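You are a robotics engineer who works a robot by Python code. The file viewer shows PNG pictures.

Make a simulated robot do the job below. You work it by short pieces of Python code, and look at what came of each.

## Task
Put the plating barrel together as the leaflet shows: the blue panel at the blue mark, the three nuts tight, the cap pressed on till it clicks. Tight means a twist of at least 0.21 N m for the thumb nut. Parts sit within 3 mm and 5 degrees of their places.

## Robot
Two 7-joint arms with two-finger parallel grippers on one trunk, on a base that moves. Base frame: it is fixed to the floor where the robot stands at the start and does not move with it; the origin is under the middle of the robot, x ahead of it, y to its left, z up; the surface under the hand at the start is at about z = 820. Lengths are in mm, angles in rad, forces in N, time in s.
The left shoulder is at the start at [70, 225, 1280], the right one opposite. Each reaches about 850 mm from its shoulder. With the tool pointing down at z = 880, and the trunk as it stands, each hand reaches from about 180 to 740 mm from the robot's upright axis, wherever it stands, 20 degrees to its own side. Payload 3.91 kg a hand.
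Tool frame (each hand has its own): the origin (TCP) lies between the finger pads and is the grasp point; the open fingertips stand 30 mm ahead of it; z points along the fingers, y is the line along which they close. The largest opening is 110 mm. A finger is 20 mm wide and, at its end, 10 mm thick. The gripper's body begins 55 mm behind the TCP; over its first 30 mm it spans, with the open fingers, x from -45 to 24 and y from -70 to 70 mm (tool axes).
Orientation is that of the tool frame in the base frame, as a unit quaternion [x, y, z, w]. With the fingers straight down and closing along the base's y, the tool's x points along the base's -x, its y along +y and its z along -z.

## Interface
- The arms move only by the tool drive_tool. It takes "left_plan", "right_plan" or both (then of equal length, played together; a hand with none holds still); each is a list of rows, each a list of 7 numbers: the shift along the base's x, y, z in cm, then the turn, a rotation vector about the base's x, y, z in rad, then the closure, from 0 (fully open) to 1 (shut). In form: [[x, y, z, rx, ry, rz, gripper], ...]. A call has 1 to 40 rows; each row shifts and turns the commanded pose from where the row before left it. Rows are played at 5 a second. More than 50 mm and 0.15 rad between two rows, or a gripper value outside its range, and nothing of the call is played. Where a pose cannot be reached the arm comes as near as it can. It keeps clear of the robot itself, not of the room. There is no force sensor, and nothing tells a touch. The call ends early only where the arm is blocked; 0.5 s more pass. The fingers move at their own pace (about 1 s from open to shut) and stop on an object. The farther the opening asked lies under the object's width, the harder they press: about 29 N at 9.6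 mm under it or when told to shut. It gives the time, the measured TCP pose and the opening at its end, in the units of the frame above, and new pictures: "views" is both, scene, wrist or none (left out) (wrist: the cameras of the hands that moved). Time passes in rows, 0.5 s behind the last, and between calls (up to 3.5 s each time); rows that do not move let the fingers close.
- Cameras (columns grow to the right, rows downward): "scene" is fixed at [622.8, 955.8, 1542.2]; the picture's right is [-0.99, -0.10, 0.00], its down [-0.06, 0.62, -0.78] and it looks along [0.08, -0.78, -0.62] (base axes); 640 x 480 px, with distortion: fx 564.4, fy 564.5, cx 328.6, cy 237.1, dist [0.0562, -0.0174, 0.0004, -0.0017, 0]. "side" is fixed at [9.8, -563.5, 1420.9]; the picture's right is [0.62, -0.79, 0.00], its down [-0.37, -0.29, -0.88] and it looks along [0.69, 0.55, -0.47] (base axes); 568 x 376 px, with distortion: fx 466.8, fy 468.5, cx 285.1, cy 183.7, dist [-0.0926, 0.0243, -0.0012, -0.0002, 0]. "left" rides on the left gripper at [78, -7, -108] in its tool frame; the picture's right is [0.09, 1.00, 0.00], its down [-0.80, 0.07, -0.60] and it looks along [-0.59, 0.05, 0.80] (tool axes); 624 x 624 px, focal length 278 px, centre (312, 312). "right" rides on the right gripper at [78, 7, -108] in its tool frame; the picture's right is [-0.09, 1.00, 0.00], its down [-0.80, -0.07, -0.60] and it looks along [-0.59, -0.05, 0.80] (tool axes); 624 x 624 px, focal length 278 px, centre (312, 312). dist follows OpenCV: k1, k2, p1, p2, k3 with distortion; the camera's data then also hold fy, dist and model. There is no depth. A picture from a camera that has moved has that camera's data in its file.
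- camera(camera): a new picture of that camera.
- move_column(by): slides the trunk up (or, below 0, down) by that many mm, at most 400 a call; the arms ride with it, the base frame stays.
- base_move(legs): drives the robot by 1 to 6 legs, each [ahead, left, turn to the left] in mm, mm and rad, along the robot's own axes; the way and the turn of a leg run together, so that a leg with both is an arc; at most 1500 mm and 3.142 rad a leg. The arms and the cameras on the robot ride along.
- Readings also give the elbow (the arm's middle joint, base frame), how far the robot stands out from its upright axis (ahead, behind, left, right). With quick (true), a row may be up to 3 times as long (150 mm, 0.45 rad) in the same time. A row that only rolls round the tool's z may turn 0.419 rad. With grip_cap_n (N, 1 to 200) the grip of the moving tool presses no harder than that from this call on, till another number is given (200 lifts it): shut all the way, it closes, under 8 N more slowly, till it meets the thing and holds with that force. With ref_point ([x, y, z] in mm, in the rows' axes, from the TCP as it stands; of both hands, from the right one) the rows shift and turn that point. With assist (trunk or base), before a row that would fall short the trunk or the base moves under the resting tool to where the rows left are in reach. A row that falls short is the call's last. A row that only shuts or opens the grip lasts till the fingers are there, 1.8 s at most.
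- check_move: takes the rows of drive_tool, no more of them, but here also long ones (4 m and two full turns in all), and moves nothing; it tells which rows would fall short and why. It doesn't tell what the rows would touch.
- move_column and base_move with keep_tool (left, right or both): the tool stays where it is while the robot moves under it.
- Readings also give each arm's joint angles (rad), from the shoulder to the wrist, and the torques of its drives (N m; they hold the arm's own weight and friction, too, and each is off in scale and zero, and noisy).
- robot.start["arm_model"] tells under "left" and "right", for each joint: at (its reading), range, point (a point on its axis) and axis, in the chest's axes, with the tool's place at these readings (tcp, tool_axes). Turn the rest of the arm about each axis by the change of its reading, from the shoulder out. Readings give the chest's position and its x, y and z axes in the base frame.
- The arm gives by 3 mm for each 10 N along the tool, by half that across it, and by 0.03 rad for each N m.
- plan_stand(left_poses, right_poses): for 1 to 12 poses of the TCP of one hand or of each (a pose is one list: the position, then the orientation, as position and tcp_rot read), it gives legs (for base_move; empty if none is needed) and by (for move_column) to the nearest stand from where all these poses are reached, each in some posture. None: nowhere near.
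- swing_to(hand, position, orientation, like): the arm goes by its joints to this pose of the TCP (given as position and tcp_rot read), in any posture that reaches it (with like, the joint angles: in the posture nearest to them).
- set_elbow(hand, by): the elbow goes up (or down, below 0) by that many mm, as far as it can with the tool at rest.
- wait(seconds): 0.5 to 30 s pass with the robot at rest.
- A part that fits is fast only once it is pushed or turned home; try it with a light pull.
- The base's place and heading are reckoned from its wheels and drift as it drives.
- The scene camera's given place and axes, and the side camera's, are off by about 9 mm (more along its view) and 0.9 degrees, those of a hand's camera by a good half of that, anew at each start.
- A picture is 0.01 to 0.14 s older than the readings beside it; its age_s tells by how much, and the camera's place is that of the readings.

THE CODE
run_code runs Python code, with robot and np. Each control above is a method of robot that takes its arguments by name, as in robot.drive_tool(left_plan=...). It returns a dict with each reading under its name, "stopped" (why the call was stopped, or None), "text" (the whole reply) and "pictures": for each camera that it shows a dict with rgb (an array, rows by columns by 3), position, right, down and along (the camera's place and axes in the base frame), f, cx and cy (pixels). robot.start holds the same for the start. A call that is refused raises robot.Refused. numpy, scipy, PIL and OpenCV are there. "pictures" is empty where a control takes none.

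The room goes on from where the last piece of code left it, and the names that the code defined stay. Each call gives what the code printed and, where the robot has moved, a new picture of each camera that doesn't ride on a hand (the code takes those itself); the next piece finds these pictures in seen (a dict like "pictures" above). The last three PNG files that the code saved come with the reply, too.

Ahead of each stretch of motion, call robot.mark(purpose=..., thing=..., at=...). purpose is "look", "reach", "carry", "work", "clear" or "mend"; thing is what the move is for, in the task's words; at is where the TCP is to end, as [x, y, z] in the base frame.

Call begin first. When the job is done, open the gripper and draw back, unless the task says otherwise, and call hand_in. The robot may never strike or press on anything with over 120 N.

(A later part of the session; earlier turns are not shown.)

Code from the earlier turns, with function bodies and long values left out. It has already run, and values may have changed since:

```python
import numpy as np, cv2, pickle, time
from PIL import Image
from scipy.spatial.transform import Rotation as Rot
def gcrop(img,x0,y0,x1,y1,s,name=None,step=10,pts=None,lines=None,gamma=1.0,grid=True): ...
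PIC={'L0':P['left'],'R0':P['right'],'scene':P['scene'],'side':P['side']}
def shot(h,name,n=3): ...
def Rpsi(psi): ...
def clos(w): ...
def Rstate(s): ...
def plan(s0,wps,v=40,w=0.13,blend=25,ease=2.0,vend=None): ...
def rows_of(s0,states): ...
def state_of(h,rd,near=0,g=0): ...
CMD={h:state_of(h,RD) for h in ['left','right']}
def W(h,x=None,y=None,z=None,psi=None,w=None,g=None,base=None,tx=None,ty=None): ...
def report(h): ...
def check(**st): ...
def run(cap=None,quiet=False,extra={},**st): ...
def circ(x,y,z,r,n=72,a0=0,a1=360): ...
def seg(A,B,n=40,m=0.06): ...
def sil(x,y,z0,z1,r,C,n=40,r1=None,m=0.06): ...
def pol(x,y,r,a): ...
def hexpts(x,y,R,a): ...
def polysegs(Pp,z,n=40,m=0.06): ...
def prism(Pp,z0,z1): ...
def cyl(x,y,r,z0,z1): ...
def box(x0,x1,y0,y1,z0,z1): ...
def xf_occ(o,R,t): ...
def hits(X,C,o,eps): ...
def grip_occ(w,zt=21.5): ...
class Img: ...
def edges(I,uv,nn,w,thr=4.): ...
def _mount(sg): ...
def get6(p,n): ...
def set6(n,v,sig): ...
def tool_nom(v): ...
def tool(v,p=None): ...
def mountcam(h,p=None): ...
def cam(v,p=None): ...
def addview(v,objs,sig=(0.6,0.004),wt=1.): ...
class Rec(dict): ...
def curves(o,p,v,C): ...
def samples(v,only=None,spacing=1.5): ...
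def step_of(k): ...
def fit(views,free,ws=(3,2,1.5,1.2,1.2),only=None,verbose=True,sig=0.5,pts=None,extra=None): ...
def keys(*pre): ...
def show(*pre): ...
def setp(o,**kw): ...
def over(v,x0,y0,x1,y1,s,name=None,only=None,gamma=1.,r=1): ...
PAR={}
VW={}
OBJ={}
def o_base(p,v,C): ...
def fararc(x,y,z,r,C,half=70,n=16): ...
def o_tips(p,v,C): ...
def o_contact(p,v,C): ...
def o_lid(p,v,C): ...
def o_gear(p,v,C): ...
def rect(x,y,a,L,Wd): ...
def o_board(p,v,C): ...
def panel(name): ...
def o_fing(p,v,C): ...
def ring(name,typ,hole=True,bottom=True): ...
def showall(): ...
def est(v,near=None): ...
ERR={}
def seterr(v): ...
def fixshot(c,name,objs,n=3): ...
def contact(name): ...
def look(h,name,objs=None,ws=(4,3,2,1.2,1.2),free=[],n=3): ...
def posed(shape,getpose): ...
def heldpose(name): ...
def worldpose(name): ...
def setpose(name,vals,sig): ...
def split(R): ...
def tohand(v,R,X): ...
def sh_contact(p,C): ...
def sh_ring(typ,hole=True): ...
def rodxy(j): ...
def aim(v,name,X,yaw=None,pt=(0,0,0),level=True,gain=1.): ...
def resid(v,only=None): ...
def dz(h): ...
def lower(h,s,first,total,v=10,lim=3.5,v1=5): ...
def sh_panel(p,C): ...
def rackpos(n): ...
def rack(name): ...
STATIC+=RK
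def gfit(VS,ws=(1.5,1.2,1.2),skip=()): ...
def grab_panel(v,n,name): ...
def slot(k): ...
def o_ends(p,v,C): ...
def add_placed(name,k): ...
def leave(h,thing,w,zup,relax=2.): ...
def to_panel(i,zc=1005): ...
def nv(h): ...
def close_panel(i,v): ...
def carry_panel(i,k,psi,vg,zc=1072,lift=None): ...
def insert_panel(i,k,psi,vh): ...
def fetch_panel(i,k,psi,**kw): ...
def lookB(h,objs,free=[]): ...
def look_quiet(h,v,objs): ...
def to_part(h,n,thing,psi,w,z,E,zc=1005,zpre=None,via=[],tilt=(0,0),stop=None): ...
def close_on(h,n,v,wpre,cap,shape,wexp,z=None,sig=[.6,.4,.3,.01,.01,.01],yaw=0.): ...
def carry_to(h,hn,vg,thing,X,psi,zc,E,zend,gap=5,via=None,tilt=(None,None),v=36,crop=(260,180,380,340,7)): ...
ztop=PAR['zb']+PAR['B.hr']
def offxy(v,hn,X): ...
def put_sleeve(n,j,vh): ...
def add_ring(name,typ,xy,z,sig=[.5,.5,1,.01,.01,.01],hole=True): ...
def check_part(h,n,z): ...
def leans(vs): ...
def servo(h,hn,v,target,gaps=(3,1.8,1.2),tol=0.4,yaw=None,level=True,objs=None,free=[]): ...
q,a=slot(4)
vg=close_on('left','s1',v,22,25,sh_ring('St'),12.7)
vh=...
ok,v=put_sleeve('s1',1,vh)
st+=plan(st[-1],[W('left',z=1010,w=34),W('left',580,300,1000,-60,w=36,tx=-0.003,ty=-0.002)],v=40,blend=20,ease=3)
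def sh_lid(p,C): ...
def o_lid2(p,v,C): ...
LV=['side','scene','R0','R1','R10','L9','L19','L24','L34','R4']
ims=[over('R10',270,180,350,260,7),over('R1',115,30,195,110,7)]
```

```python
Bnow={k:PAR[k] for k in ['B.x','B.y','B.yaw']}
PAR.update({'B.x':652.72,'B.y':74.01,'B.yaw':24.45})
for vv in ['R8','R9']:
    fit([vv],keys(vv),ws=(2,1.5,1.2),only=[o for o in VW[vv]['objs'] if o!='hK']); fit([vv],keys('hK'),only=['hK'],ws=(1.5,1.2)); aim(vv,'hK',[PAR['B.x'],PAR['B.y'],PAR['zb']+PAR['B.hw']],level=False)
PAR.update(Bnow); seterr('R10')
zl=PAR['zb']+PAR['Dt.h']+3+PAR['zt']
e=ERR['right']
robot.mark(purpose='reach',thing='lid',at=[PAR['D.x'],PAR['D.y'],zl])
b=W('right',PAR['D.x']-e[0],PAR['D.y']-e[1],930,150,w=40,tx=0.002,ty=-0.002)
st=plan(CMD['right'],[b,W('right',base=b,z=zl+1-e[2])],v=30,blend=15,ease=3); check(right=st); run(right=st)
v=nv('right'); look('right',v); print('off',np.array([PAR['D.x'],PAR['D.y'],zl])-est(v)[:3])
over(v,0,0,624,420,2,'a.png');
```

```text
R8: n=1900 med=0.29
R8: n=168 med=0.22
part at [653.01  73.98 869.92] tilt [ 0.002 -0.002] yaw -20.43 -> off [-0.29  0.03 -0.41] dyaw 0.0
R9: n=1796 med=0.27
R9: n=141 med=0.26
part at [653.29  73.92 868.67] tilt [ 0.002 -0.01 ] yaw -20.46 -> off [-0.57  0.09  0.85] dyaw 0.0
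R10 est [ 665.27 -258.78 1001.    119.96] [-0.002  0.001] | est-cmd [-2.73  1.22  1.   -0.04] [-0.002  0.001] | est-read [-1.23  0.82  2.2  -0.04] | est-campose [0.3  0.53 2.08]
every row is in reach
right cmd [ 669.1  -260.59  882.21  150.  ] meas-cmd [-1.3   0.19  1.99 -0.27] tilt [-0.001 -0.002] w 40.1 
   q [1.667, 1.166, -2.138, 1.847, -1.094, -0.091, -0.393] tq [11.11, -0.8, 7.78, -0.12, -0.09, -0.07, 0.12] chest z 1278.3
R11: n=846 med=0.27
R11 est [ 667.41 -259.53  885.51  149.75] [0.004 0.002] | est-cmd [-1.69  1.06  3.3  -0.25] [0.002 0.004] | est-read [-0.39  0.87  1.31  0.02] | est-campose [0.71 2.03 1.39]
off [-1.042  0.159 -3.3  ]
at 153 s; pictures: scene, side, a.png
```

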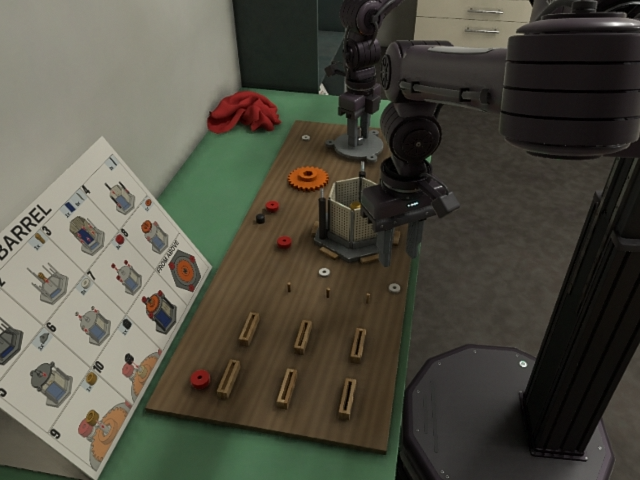

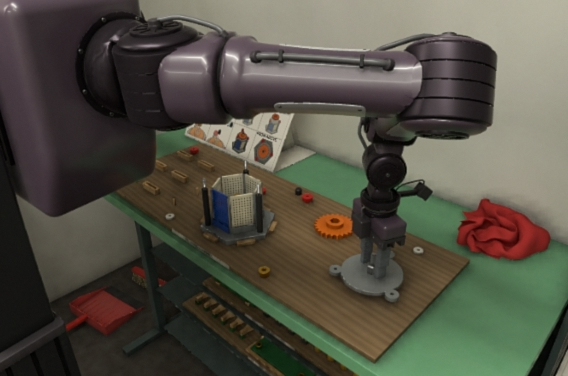

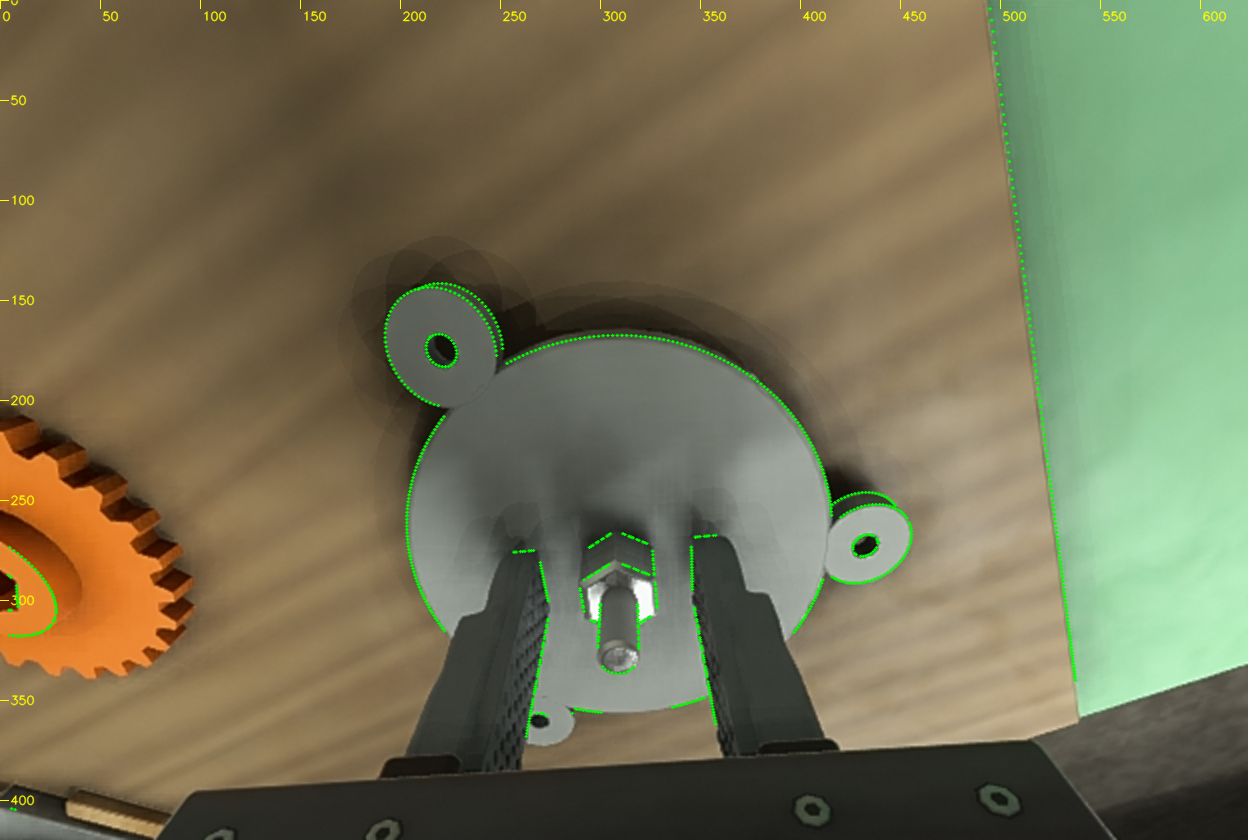

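```python
off=np.array([PAR['D.x'],PAR['D.y'],zl])-est(v)[:3]
s=CMD['right'].copy(); s[:3]+=off; s[3]+=PAR['D.yaw']+150-est(v)[3]; s[6]=clos(28)
run(right=[s]); v=nv('right'); look('right',v); print('off',np.array([PAR['D.x'],PAR['D.y'],zl])-est(v)[:3])
gcrop(PIC[v]['rgb'],240,220,390,360,7,'b.png',gamma=0.7);
```

```text
right cmd [ 668.06 -260.43  878.91  150.17] meas-cmd [-1.46 -1.17 -0.11 -0.08] tilt [ 0.002 -0.001] w 28.3 
   q [1.658, 1.162, -2.142, 1.841, -1.084, -0.094, -0.405] tq [10.62, -2.24, 7.76, -1.02, -0.18, 0.14, 0.21] chest z 1278.3
R12: n=811 med=0.28
R12 est [ 666.16 -260.15  881.09  150.27] [0.006 0.004] | est-cmd [-1.9   0.28  2.19  0.09] [0.004 0.006] | est-read [-0.44  1.45  2.29  0.17] | est-campose [ 0.41 -0.03  1.67]
off [0.21  0.782 1.113]
at 154 s; pictures: scene, side, b.png
```

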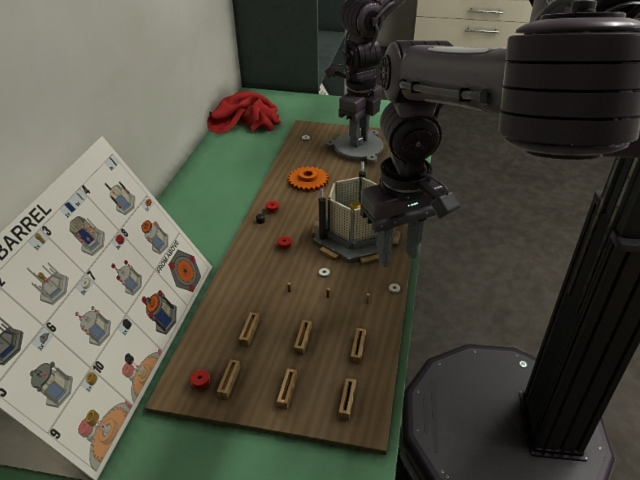

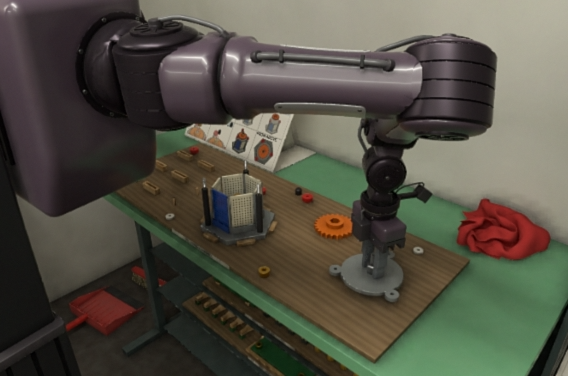

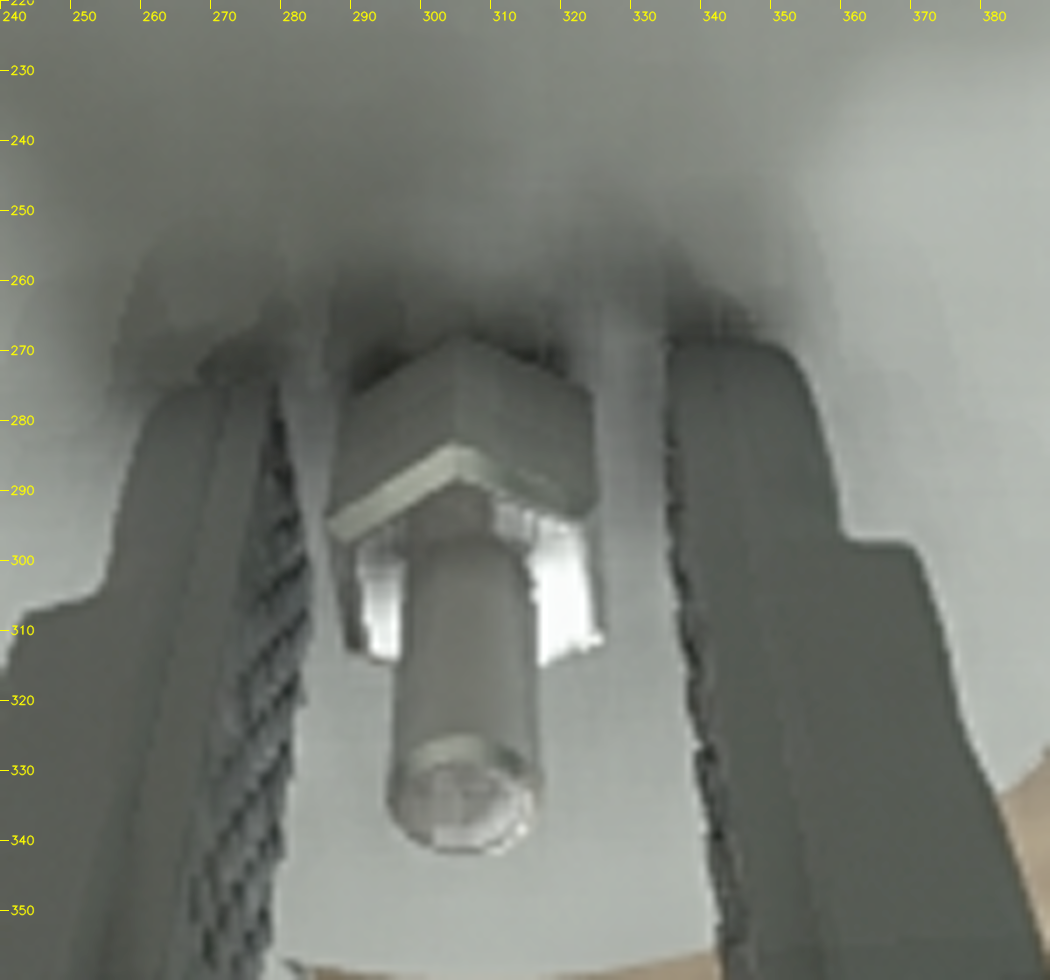

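```python
off=np.array([PAR['D.x'],PAR['D.y']])-est(v)[:2]
s=W('right',CMD['right'][0]+off[0]*.7,CMD['right'][1]+off[1]*.7,w=24)
run(right=[s,W('right',base=s,g=1)],cap=200)
STATIC.remove('D'); v=nv('right'); shot('right',v); addview(v,STATIC+['D','fing'],sig=(1,0.004)); fit([v],keys(v),ws=(4,3,2,1.2,1.2)); seterr(v)
d=tohand(v,Rot.from_euler('z',PAR['D.yaw'],degrees=True).as_matrix(),np.array([PAR['D.x'],PAR['D.y'],PAR['zb']])); print(d)
setpose('hD',d,[.5,.5,.4,.01,.01,.01]); OBJ['hD']=posed(sh_lid,heldpose('hD'))
EAR0=PAR['Dt.h']-PAR['Dt.t']
vh=carry_to('right','hD',v,'lid',np.array([PAR['B.x'],PAR['B.y'],ztop-EAR0]),CMD['right'][3]+PAR['B.yaw']-PAR['D.yaw'],1028,np.array([-1.9,0.4,2.0]),PAR['zb']+101.5-EAR0,gap=7,v=30,crop=(170,120,480,390,4))
s=aim(vh,'hD',np.array([PAR['B.x'],PAR['B.y'],ztop-EAR0+3]),yaw=PAR['B.yaw'])
```

```text
right cmd [ 668.2  -259.88  878.91  150.17] meas-cmd [-0.4  -1.02  1.39 -0.08] tilt [ 0.002 -0.001] w 19.5 
   q [1.656, 1.159, -2.14, 1.84, -1.086, -0.091, -0.403] tq [11.04, -0.48, 7.81, -0.31, -0.04, -0.11, 0.19] chest z 1278.3
R13: n=774 med=0.30
R13 est [ 666.24 -259.26  881.37  150.24] [0.008 0.006] | est-cmd [-1.96  0.62  2.47  0.07] [0.006 0.008] | est-read [-1.56  1.64  1.07  0.15] | est-campose [-1.14 -0.15  0.5 ]
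[ -0.537   0.192 -39.626   0.004   0.009  -2.623]
every row is in reach
right cmd [ 654.35   73.77 1006.63  175.04] meas-cmd [ 0.45 -0.57 -0.13 -0.31] tilt [0.004 0.002] w 19.5 
   q [1.88, 0.246, -1.932, 1.885, -1.206, 0.197, 0.145] tq [15.12, 1.62, 7.99, -2.91, -0.12, 0.08, 0.09] chest z 1283.0
R14: n=1613 med=0.23
R14 est [ 654.12   73.41 1007.12  174.74] [0.002 0.001] | est-cmd [-0.23 -0.35  0.49 -0.3 ] [0.    0.003] | est-read [-0.68  0.21  0.62  0.01] | est-campose [ 1.13 -0.65  0.96]
B [np.float64(653.23), np.float64(74.01), np.float64(24.73)]
hD x=-0.45(0.04) y=0.16(0.02) z=-39.73(0.05) a=0.0044(0.0009) b=0.0158(0.0016) c=-2.6254(0.0005)
part at [654.51  73.3  967.4 ] tilt [-0.004 -0.015] yaw 24.31 -> off [-1.28  0.71 -2.39] dyaw 0.42
at 160 s; pictures: scene, side, a.png, b.png
```

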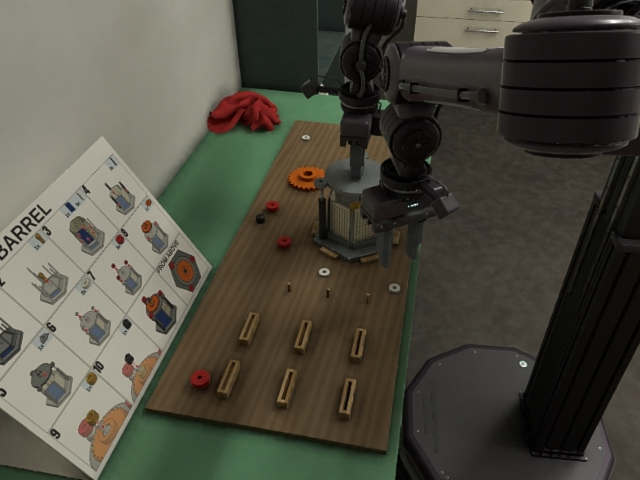

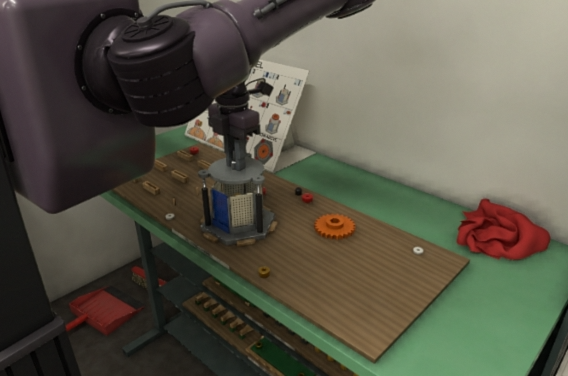

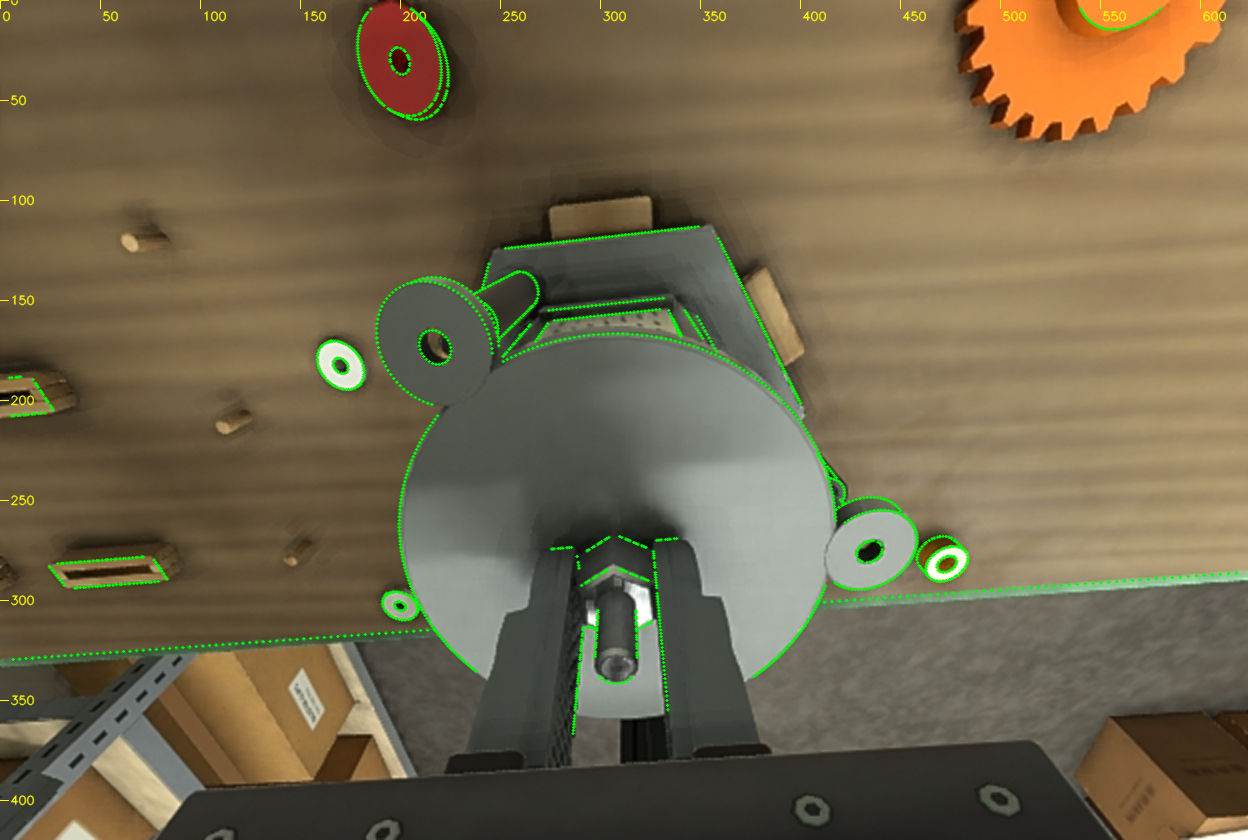

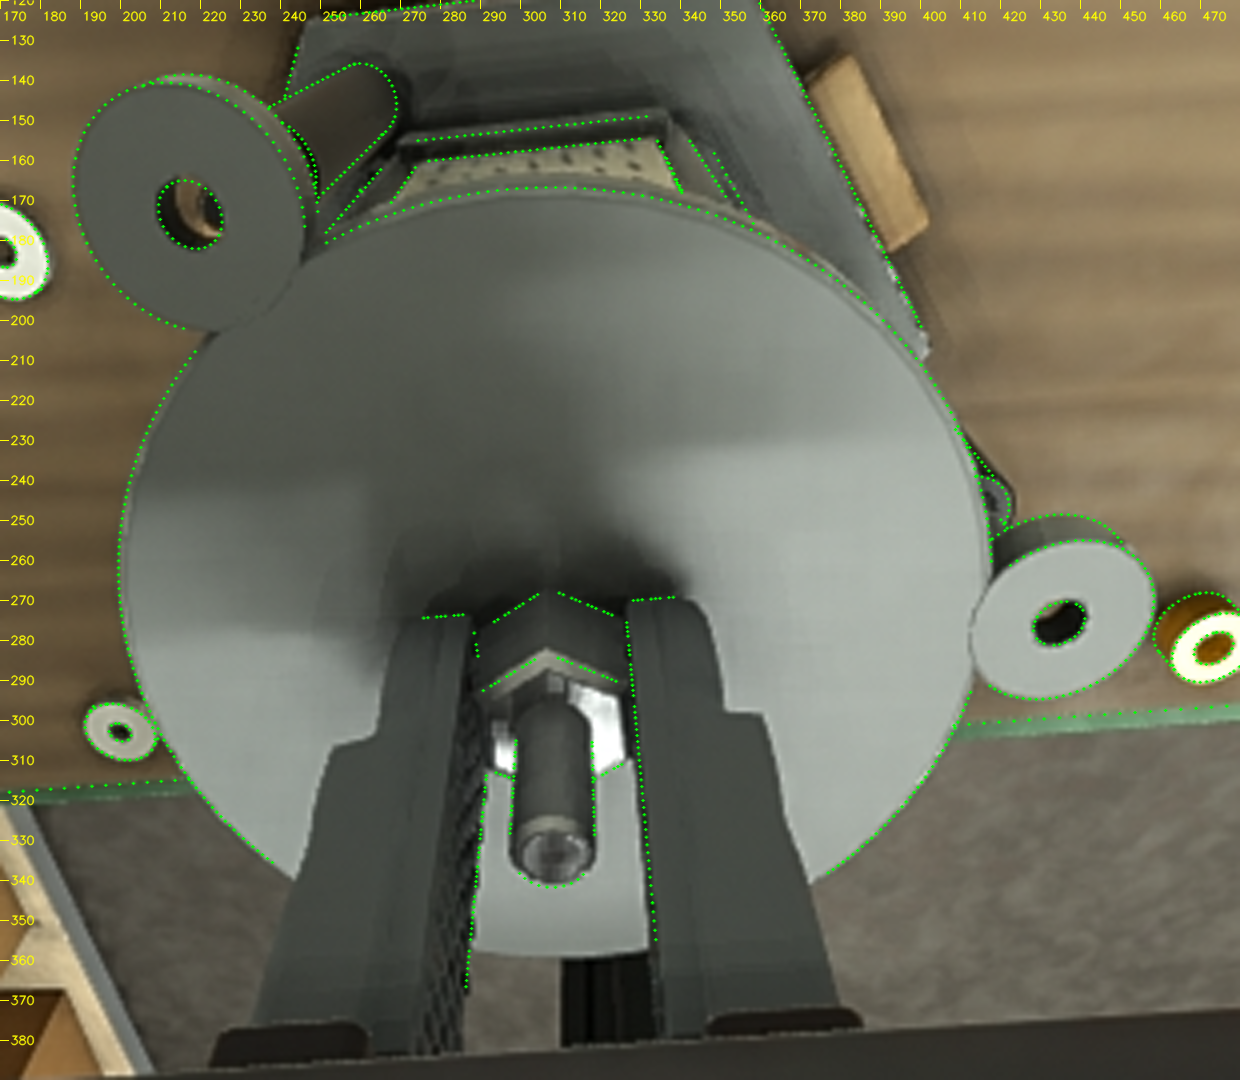

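```python
def sh_lid(p,C):
    z=p['Dt.h']; th=p['Dt.t']; cs=[];oc=[cyl(0,0,p['Dt.r'],z-th,z-p['Dt.c'])]
    ac=np.degrees(np.arctan2(C[1],C[0]))
    for j in range(3):
        q=pol(0,0,p['Dt.Re'],120*j)
        cs+=[circ(q[0],q[1],z,p['Dt.re'],60,120*j-130,120*j+130),circ(q[0],q[1],z,p['Dt.ri'],40),circ(q[0],q[1],z-th,p['Dt.re'],60,120*j-130,120*j+130)]
        oc.append(cyl(q[0],q[1],p['Dt.re'],z-th,z))
    cs+=[circ(0,0,z-p['Dt.c']+1e-3,p['Dt.r'],150,ac+65,ac+295)]
    Hx=hexpts(0,0,p['Dt.Rh'],30); zh=z+p['Dt.hh']; zs=z+p['Dt.hs']
    cs+=polysegs(Hx,z,8,0.15)+sil(0,0,zh+1,zs-2,p['Dt.rs'],C,24)+[fararc(0,0,zs-1,p['Dt.rs'],C,60,10)]
    oc+=[prism(Hx,z,zh-1),cyl(0,0,p['Dt.rs'],z,zs-1)]
    return cs,oc
setp('Dt',c=(0.8,0.5)); OBJ['hD']=posed(sh_lid,heldpose('hD'))
def grip_occ(w,zt=21.5):
    h=w/2
    return [box(-10,10,h-.3,h+10,-60,zt+.3),box(-10,10,-h-10,-h+.3,-60,zt+.3),box(-11,11,h,h+16,-60,zt-21),box(-11,11,-h-16,-h,-60,zt-21),box(-20,25,-75,75,-100,-56),box(-12,12,h-1,h+19,-60,-50),box(-12,12,-h-19,-h+1,-60,-50)]
LV=['side','scene','R0','R1','R10','L9','L19','L24','L34','R4','R11','R12']
fit(LV,keys('Dt','D','R10','R11','R12','R1'),ws=(1.5,1.2,1.2),only=['D','T','G','wA','collar','n1','n2','cap']); show('Dt','D'); 
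for vv in ['R11','R12','R13']: fit([vv],keys(vv),ws=(1.5,1.2)); print(est(vv)[4:], state_of('right',PIC[vv]['rd'],150)[4:6])
d=tohand('R13',Rot.from_euler('z',PAR['D.yaw'],degrees=True).as_matrix(),np.array([PAR['D.x'],PAR['D.y'],PAR['zb']])); print(d)
setpose('hD',d,[.5,.5,.4,.01,.01,.01]); fit([vh],keys('hD'),only=['hD'],ws=(1.5,1.2)); show('hD')
PAR.update({'B.x':652.87,'B.y':74.17,'B.yaw':24.62}); fit([vh],keys(vh),ws=(1.5,1.2)); seterr(vh)
s=aim(vh,'hD',np.array([PAR['B.x'],PAR['B.y'],ztop-EAR0+3]),yaw=PAR['B.yaw']); resid(vh)
```

```text
side: n=842 med=0.26 | scene: n=951 med=0.16 | R0: n=813 med=0.14 | R1: n=1024 med=0.12 | R10: n=990 med=0.16 | L9: n=841 med=0.18 | L19: n=679 med=0.22 | L24: n=590 med=0.16 | L34: n=898 med=0.19 | R4: n=188 med=0.25 | R11: n=543 med=0.16 | R12: n=513 med=0.16
Dt h=15.91(0.05) r=59.55(0.04) Re=69.28(0.02) re=12.39(0.02) ri=3.51(0.02) t=8.28(0.09) Rh=11.48(0.05) hh=16.00(3.00) hs=41.90(0.11) rs=4.86(0.03) c=0.6008(0.0887)
D x=666.41(0.03) y=-259.35(0.04) yaw=-0.12(0.02)
R11: n=669 med=0.17
[0.001 0.   ] [-0.001 -0.002]
R12: n=632 med=0.18
[0.002 0.002] [ 0.002 -0.001]
R13: n=615 med=0.22
[0.004 0.003] [ 0.002 -0.001]
[ -0.345   0.172 -39.742   0.002   0.004  -2.623]
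R14: n=374 med=0.16
hD x=-0.40(0.04) y=0.14(0.03) z=-39.66(0.06) a=0.0012(0.0009) b=0.0066(0.0019) c=-2.6240(0.0006)
R14: n=1443 med=0.25
R14 est [ 653.76   73.52 1007.11  174.74] [ 0.002 -0.001] | est-cmd [-0.59 -0.25  0.48 -0.3 ] [-0.     0.002] | est-read [-1.04  0.32  0.61  0.01] | est-campose [ 0.77 -0.55  0.95]
part at [654.16  73.41 967.45] tilt [ 0.    -0.007] yaw 24.4 -> off [-1.29  0.76 -2.44] dyaw 0.22
base 0:-0.02(8) 4:+0.10(59) 5:+0.50(60) 9:+0.05(9) 10:-0.59(30) 15:+0.26(30) 22:+0.05(14) 32:+0.49(7) 33:-0.39(12)
wB 0:+0.01(34) 3:-0.18(11)
wC 0:-0.07(50) 3:+0.08(17)
n1 0:-0.10(90) 1:+0.33(4) 2:-0.68(4) 3:+0.32(49) 4:+0.25(25)
collar 0:+0.09(41) 1:-0.09(5) 2:+0.08(5) 3:+0.04(20) 4:-0.07(20)
G 0:+0.22(27)
T 0:-0.43(119)
k1 0:-0.33(29) 1:+0.14(9) 2:-0.09(30) 3:+0.02(10)
k2 0:+0.45(12) 1:-0.06(13) 2:-0.77(5)
Q4 8:+0.55(3)
Q5 8:-0.40(8) 9:+0.49(10)
pS0 0:-0.08(15) 1:-0.68(15) 2:+0.13(6) 3:-0.00(18)
pS2 0:+0.28(12) 2:-0.40(10) 4:-0.02(3)
hD 0:-0.03(59) 1:+0.23(37) 2:-0.04(27) 6:-0.24(60) 7:+0.08(27) 8:-0.50(22) 9:+0.05(79) 14:+0.09(8) 15:+0.11(8) 16:-0.05(18) 17:+0.07(18) 18:-0.39(10)
fing 0:-0.56(47) 1:-0.01(7) 2:-0.10(37) 3:+0.03(3) 4:+0.14(7)
at 160 s; pictures: none, as the robot has not moved
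```

```python
EAR0=PAR['Dt.h']-PAR['Dt.t']
def lookF(h,objs,free=[]):
    v=nv(h); look(h,v,objs,free=free); return v
s=aim(vh,'hD',np.array([PAR['B.x'],PAR['B.y'],ztop-EAR0+2]),yaw=PAR['B.yaw'])
run(right=[s]); vh=lookF('right',STATIC+['hD'])
s=aim(vh,'hD',np.array([PAR['B.x'],PAR['B.y'],ztop-EAR0]),yaw=PAR['B.yaw'],level=False)
c=cam(vh); L=[c.proj(circ(*rodxy(j),ztop,2.0)) for j in range(3)]
Image.fromarray(np.hstack([gcrop(PIC[vh]['rgb'],190,145,250,205,10,lines=L),gcrop(PIC[vh]['rgb'],400,240,460,300,10,lines=L)])).save('a.png')
```

```text
part at [654.16  73.41 967.45] tilt [ 0.    -0.007] yaw 24.4 -> off [-1.29  0.76 -3.48] dyaw 0.22
right cmd [ 653.33   74.53 1003.16  175.26] meas-cmd [-1.33 -0.23  0.14 -0.08] tilt [0.002 0.004] w 19.5 
   q [1.874, 0.237, -1.936, 1.883, -1.203, 0.192, 0.143] tq [14.88, 1.16, 8.69, -2.64, -0.15, -0.05, 0.12] chest z 1283.0
R15: n=1445 med=0.25
R15 est [ 653.07   74.23 1005.1   175.24] [0.    0.002] | est-cmd [-0.26 -0.3   1.94 -0.02] [-0.002 -0.003] | est-read [ 1.07 -0.07  1.8   0.06] | est-campose [-0.12 -1.27  2.33]
part at [653.39  74.07 965.43] tilt [-0.001 -0.005] yaw 24.9 -> off [-0.52  0.1  -3.46] dyaw -0.28
at 161 s; pictures: scene, side, a.png
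```

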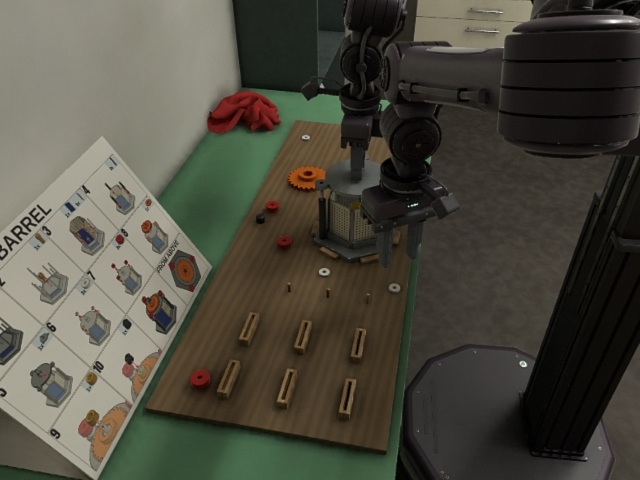

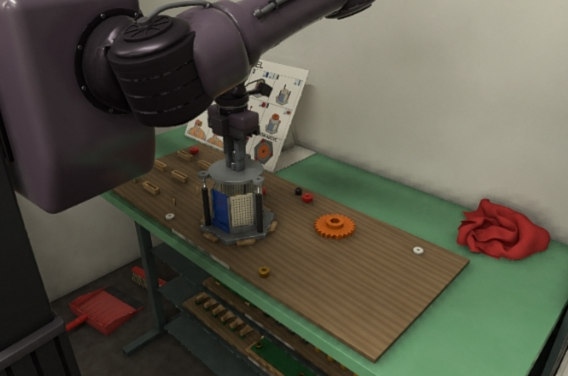

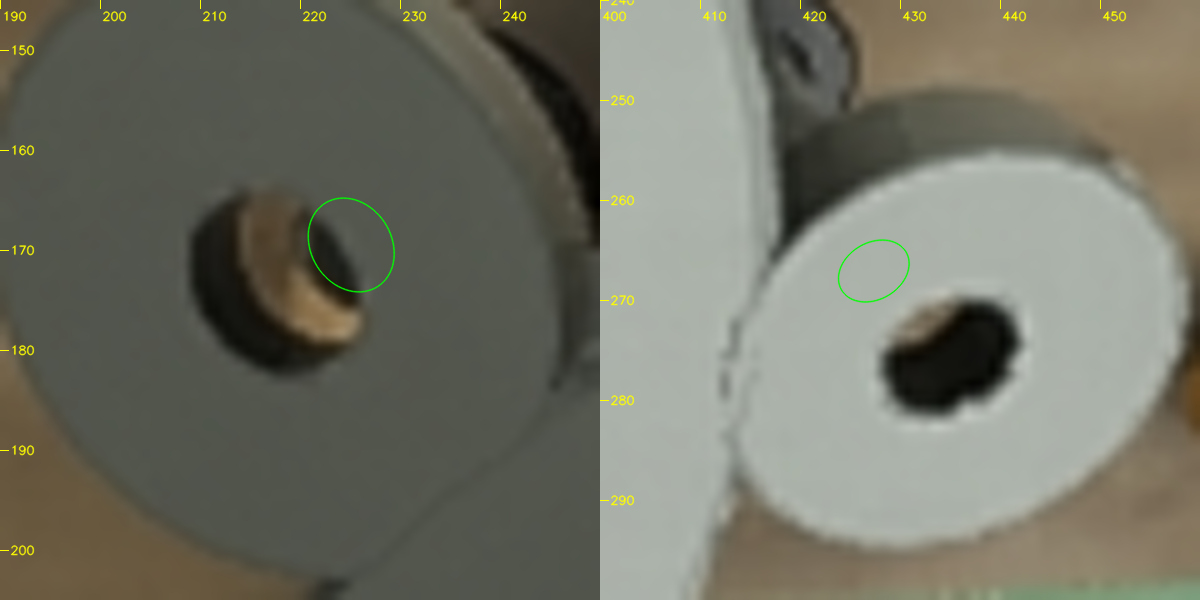

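```python
s[3]=CMD['right'][3]-0.15
ok=lower('right',s,8,PAR['B.hr']-101.7+1.5,v=7,lim=4)
v=lookF('right',STATIC+['hD'],keys('hD')); show('hD')
aim(v,'hD',np.array([PAR['B.x'],PAR['B.y'],PAR['zb']+101.7-EAR0]),yaw=PAR['B.yaw'],level=False)
over(v,150,100,500,390,3.8,'a.png');
```

```text
after first: dz -0.5 [14.61, 0.97, 8.54, -2.46, -0.07, -0.04, 0.05]
right cmd [652.81  74.64 972.04 175.11] meas-cmd [-1.21 -1.44  8.46 -0.15] tilt [ 0.002 -0.   ] w 19.5 
   q [1.827, 0.225, -1.967, 1.861, -1.175, 0.143, 0.133] tq [8.26, -1.01, 3.21, -1.49, 0.46, -0.13, 0.05] chest z 1282.5
R16: n=1336 med=0.25
R16 est [651.48  74.33 981.49 175.07] [0.001 0.001] | est-cmd [-1.33 -0.3   9.45 -0.04] [-0.001 -0.004] | est-read [-0.12  1.13  0.99  0.11] | est-campose [1.36 0.09 0.  ]
hD x=-0.29(0.04) y=0.12(0.03) z=-39.74(0.06) a=0.0012(0.0009) b=0.0045(0.0019) c=-2.6247(0.0006)
part at [651.72  74.23 941.75] tilt [-0.    -0.004] yaw 24.68 -> off [ 1.15 -0.06 -5.94] dyaw -0.06
at 163 s; pictures: scene, side, a.png
```

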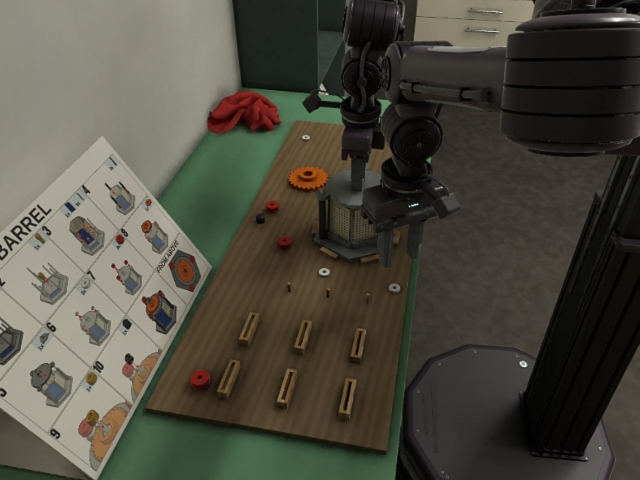

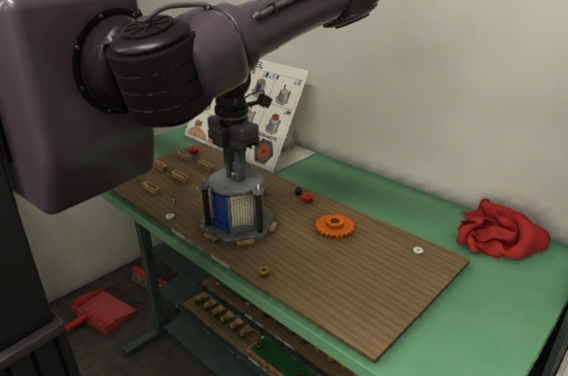

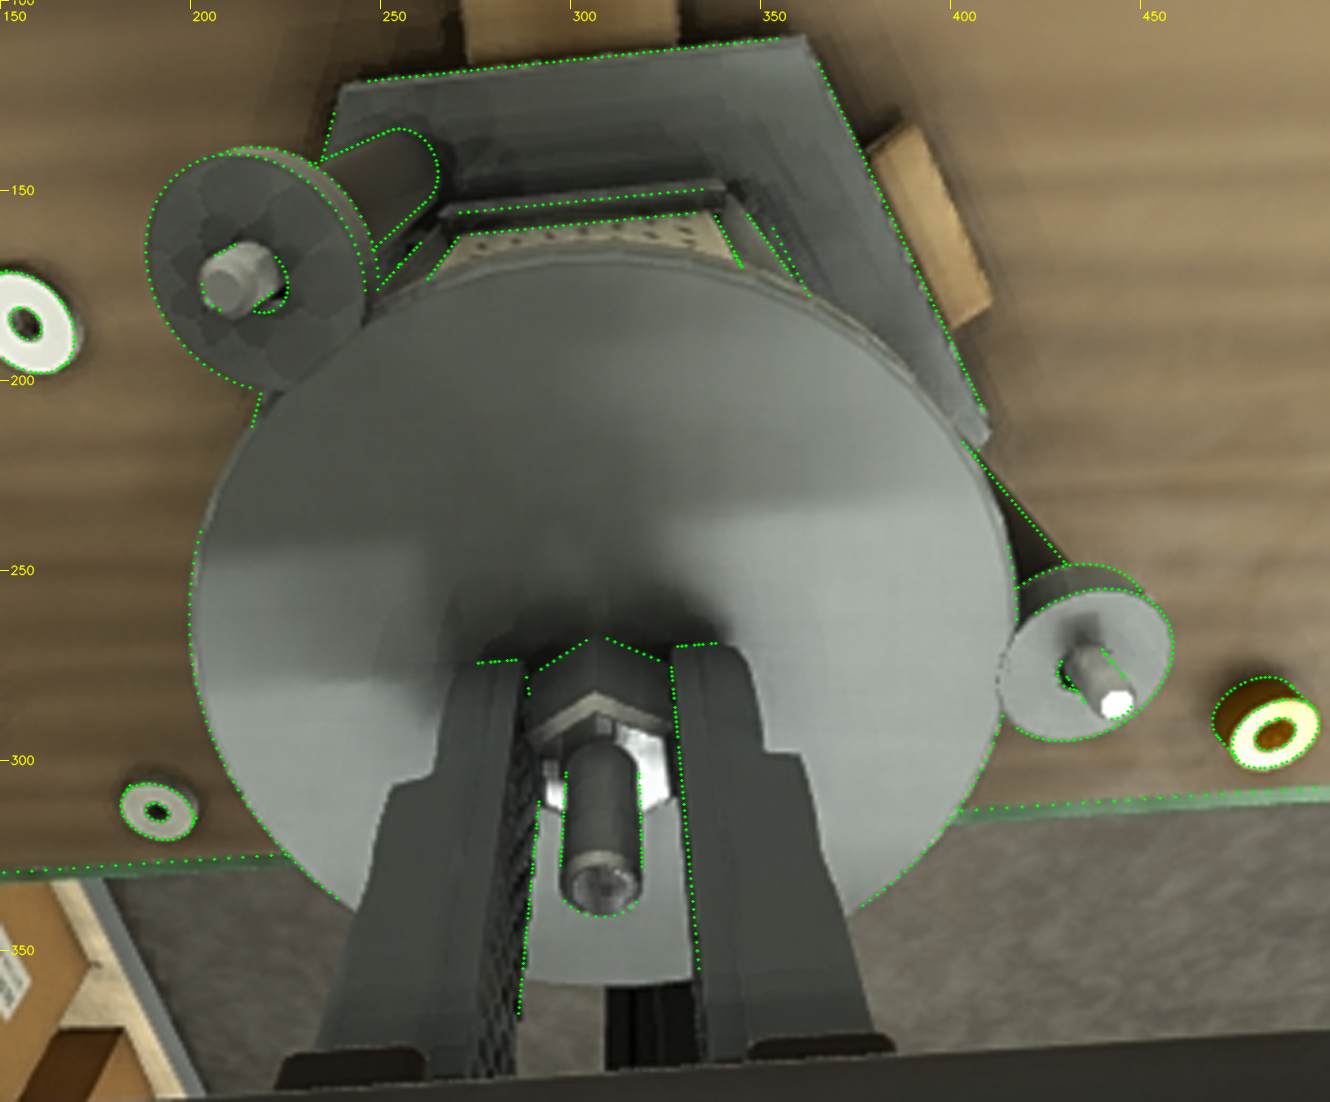

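```python
setpose('pD',[PAR['B.x'],PAR['B.y'],100,0,0,np.radians(PAR['B.yaw'])],[1,1,5,.03,.03,.02]); OBJ['pD']=posed(sh_lid,worldpose('pD'))
fixshot('side','D4',STATIC+['pD'],n=6); fixshot('scene','S4',STATIC+['pD'],n=6)
gcrop(PIC['D4']['rgb'],190,150,280,245,13,'a.png',gamma=0.65); gcrop(PIC['S4']['rgb'],305,155,400,260,12,'b.png',gamma=0.65)
over('D4',190,150,280,245,13,'c.png',gamma=0.65);
```

```text
at 163 s; pictures: a.png, b.png, c.png
```

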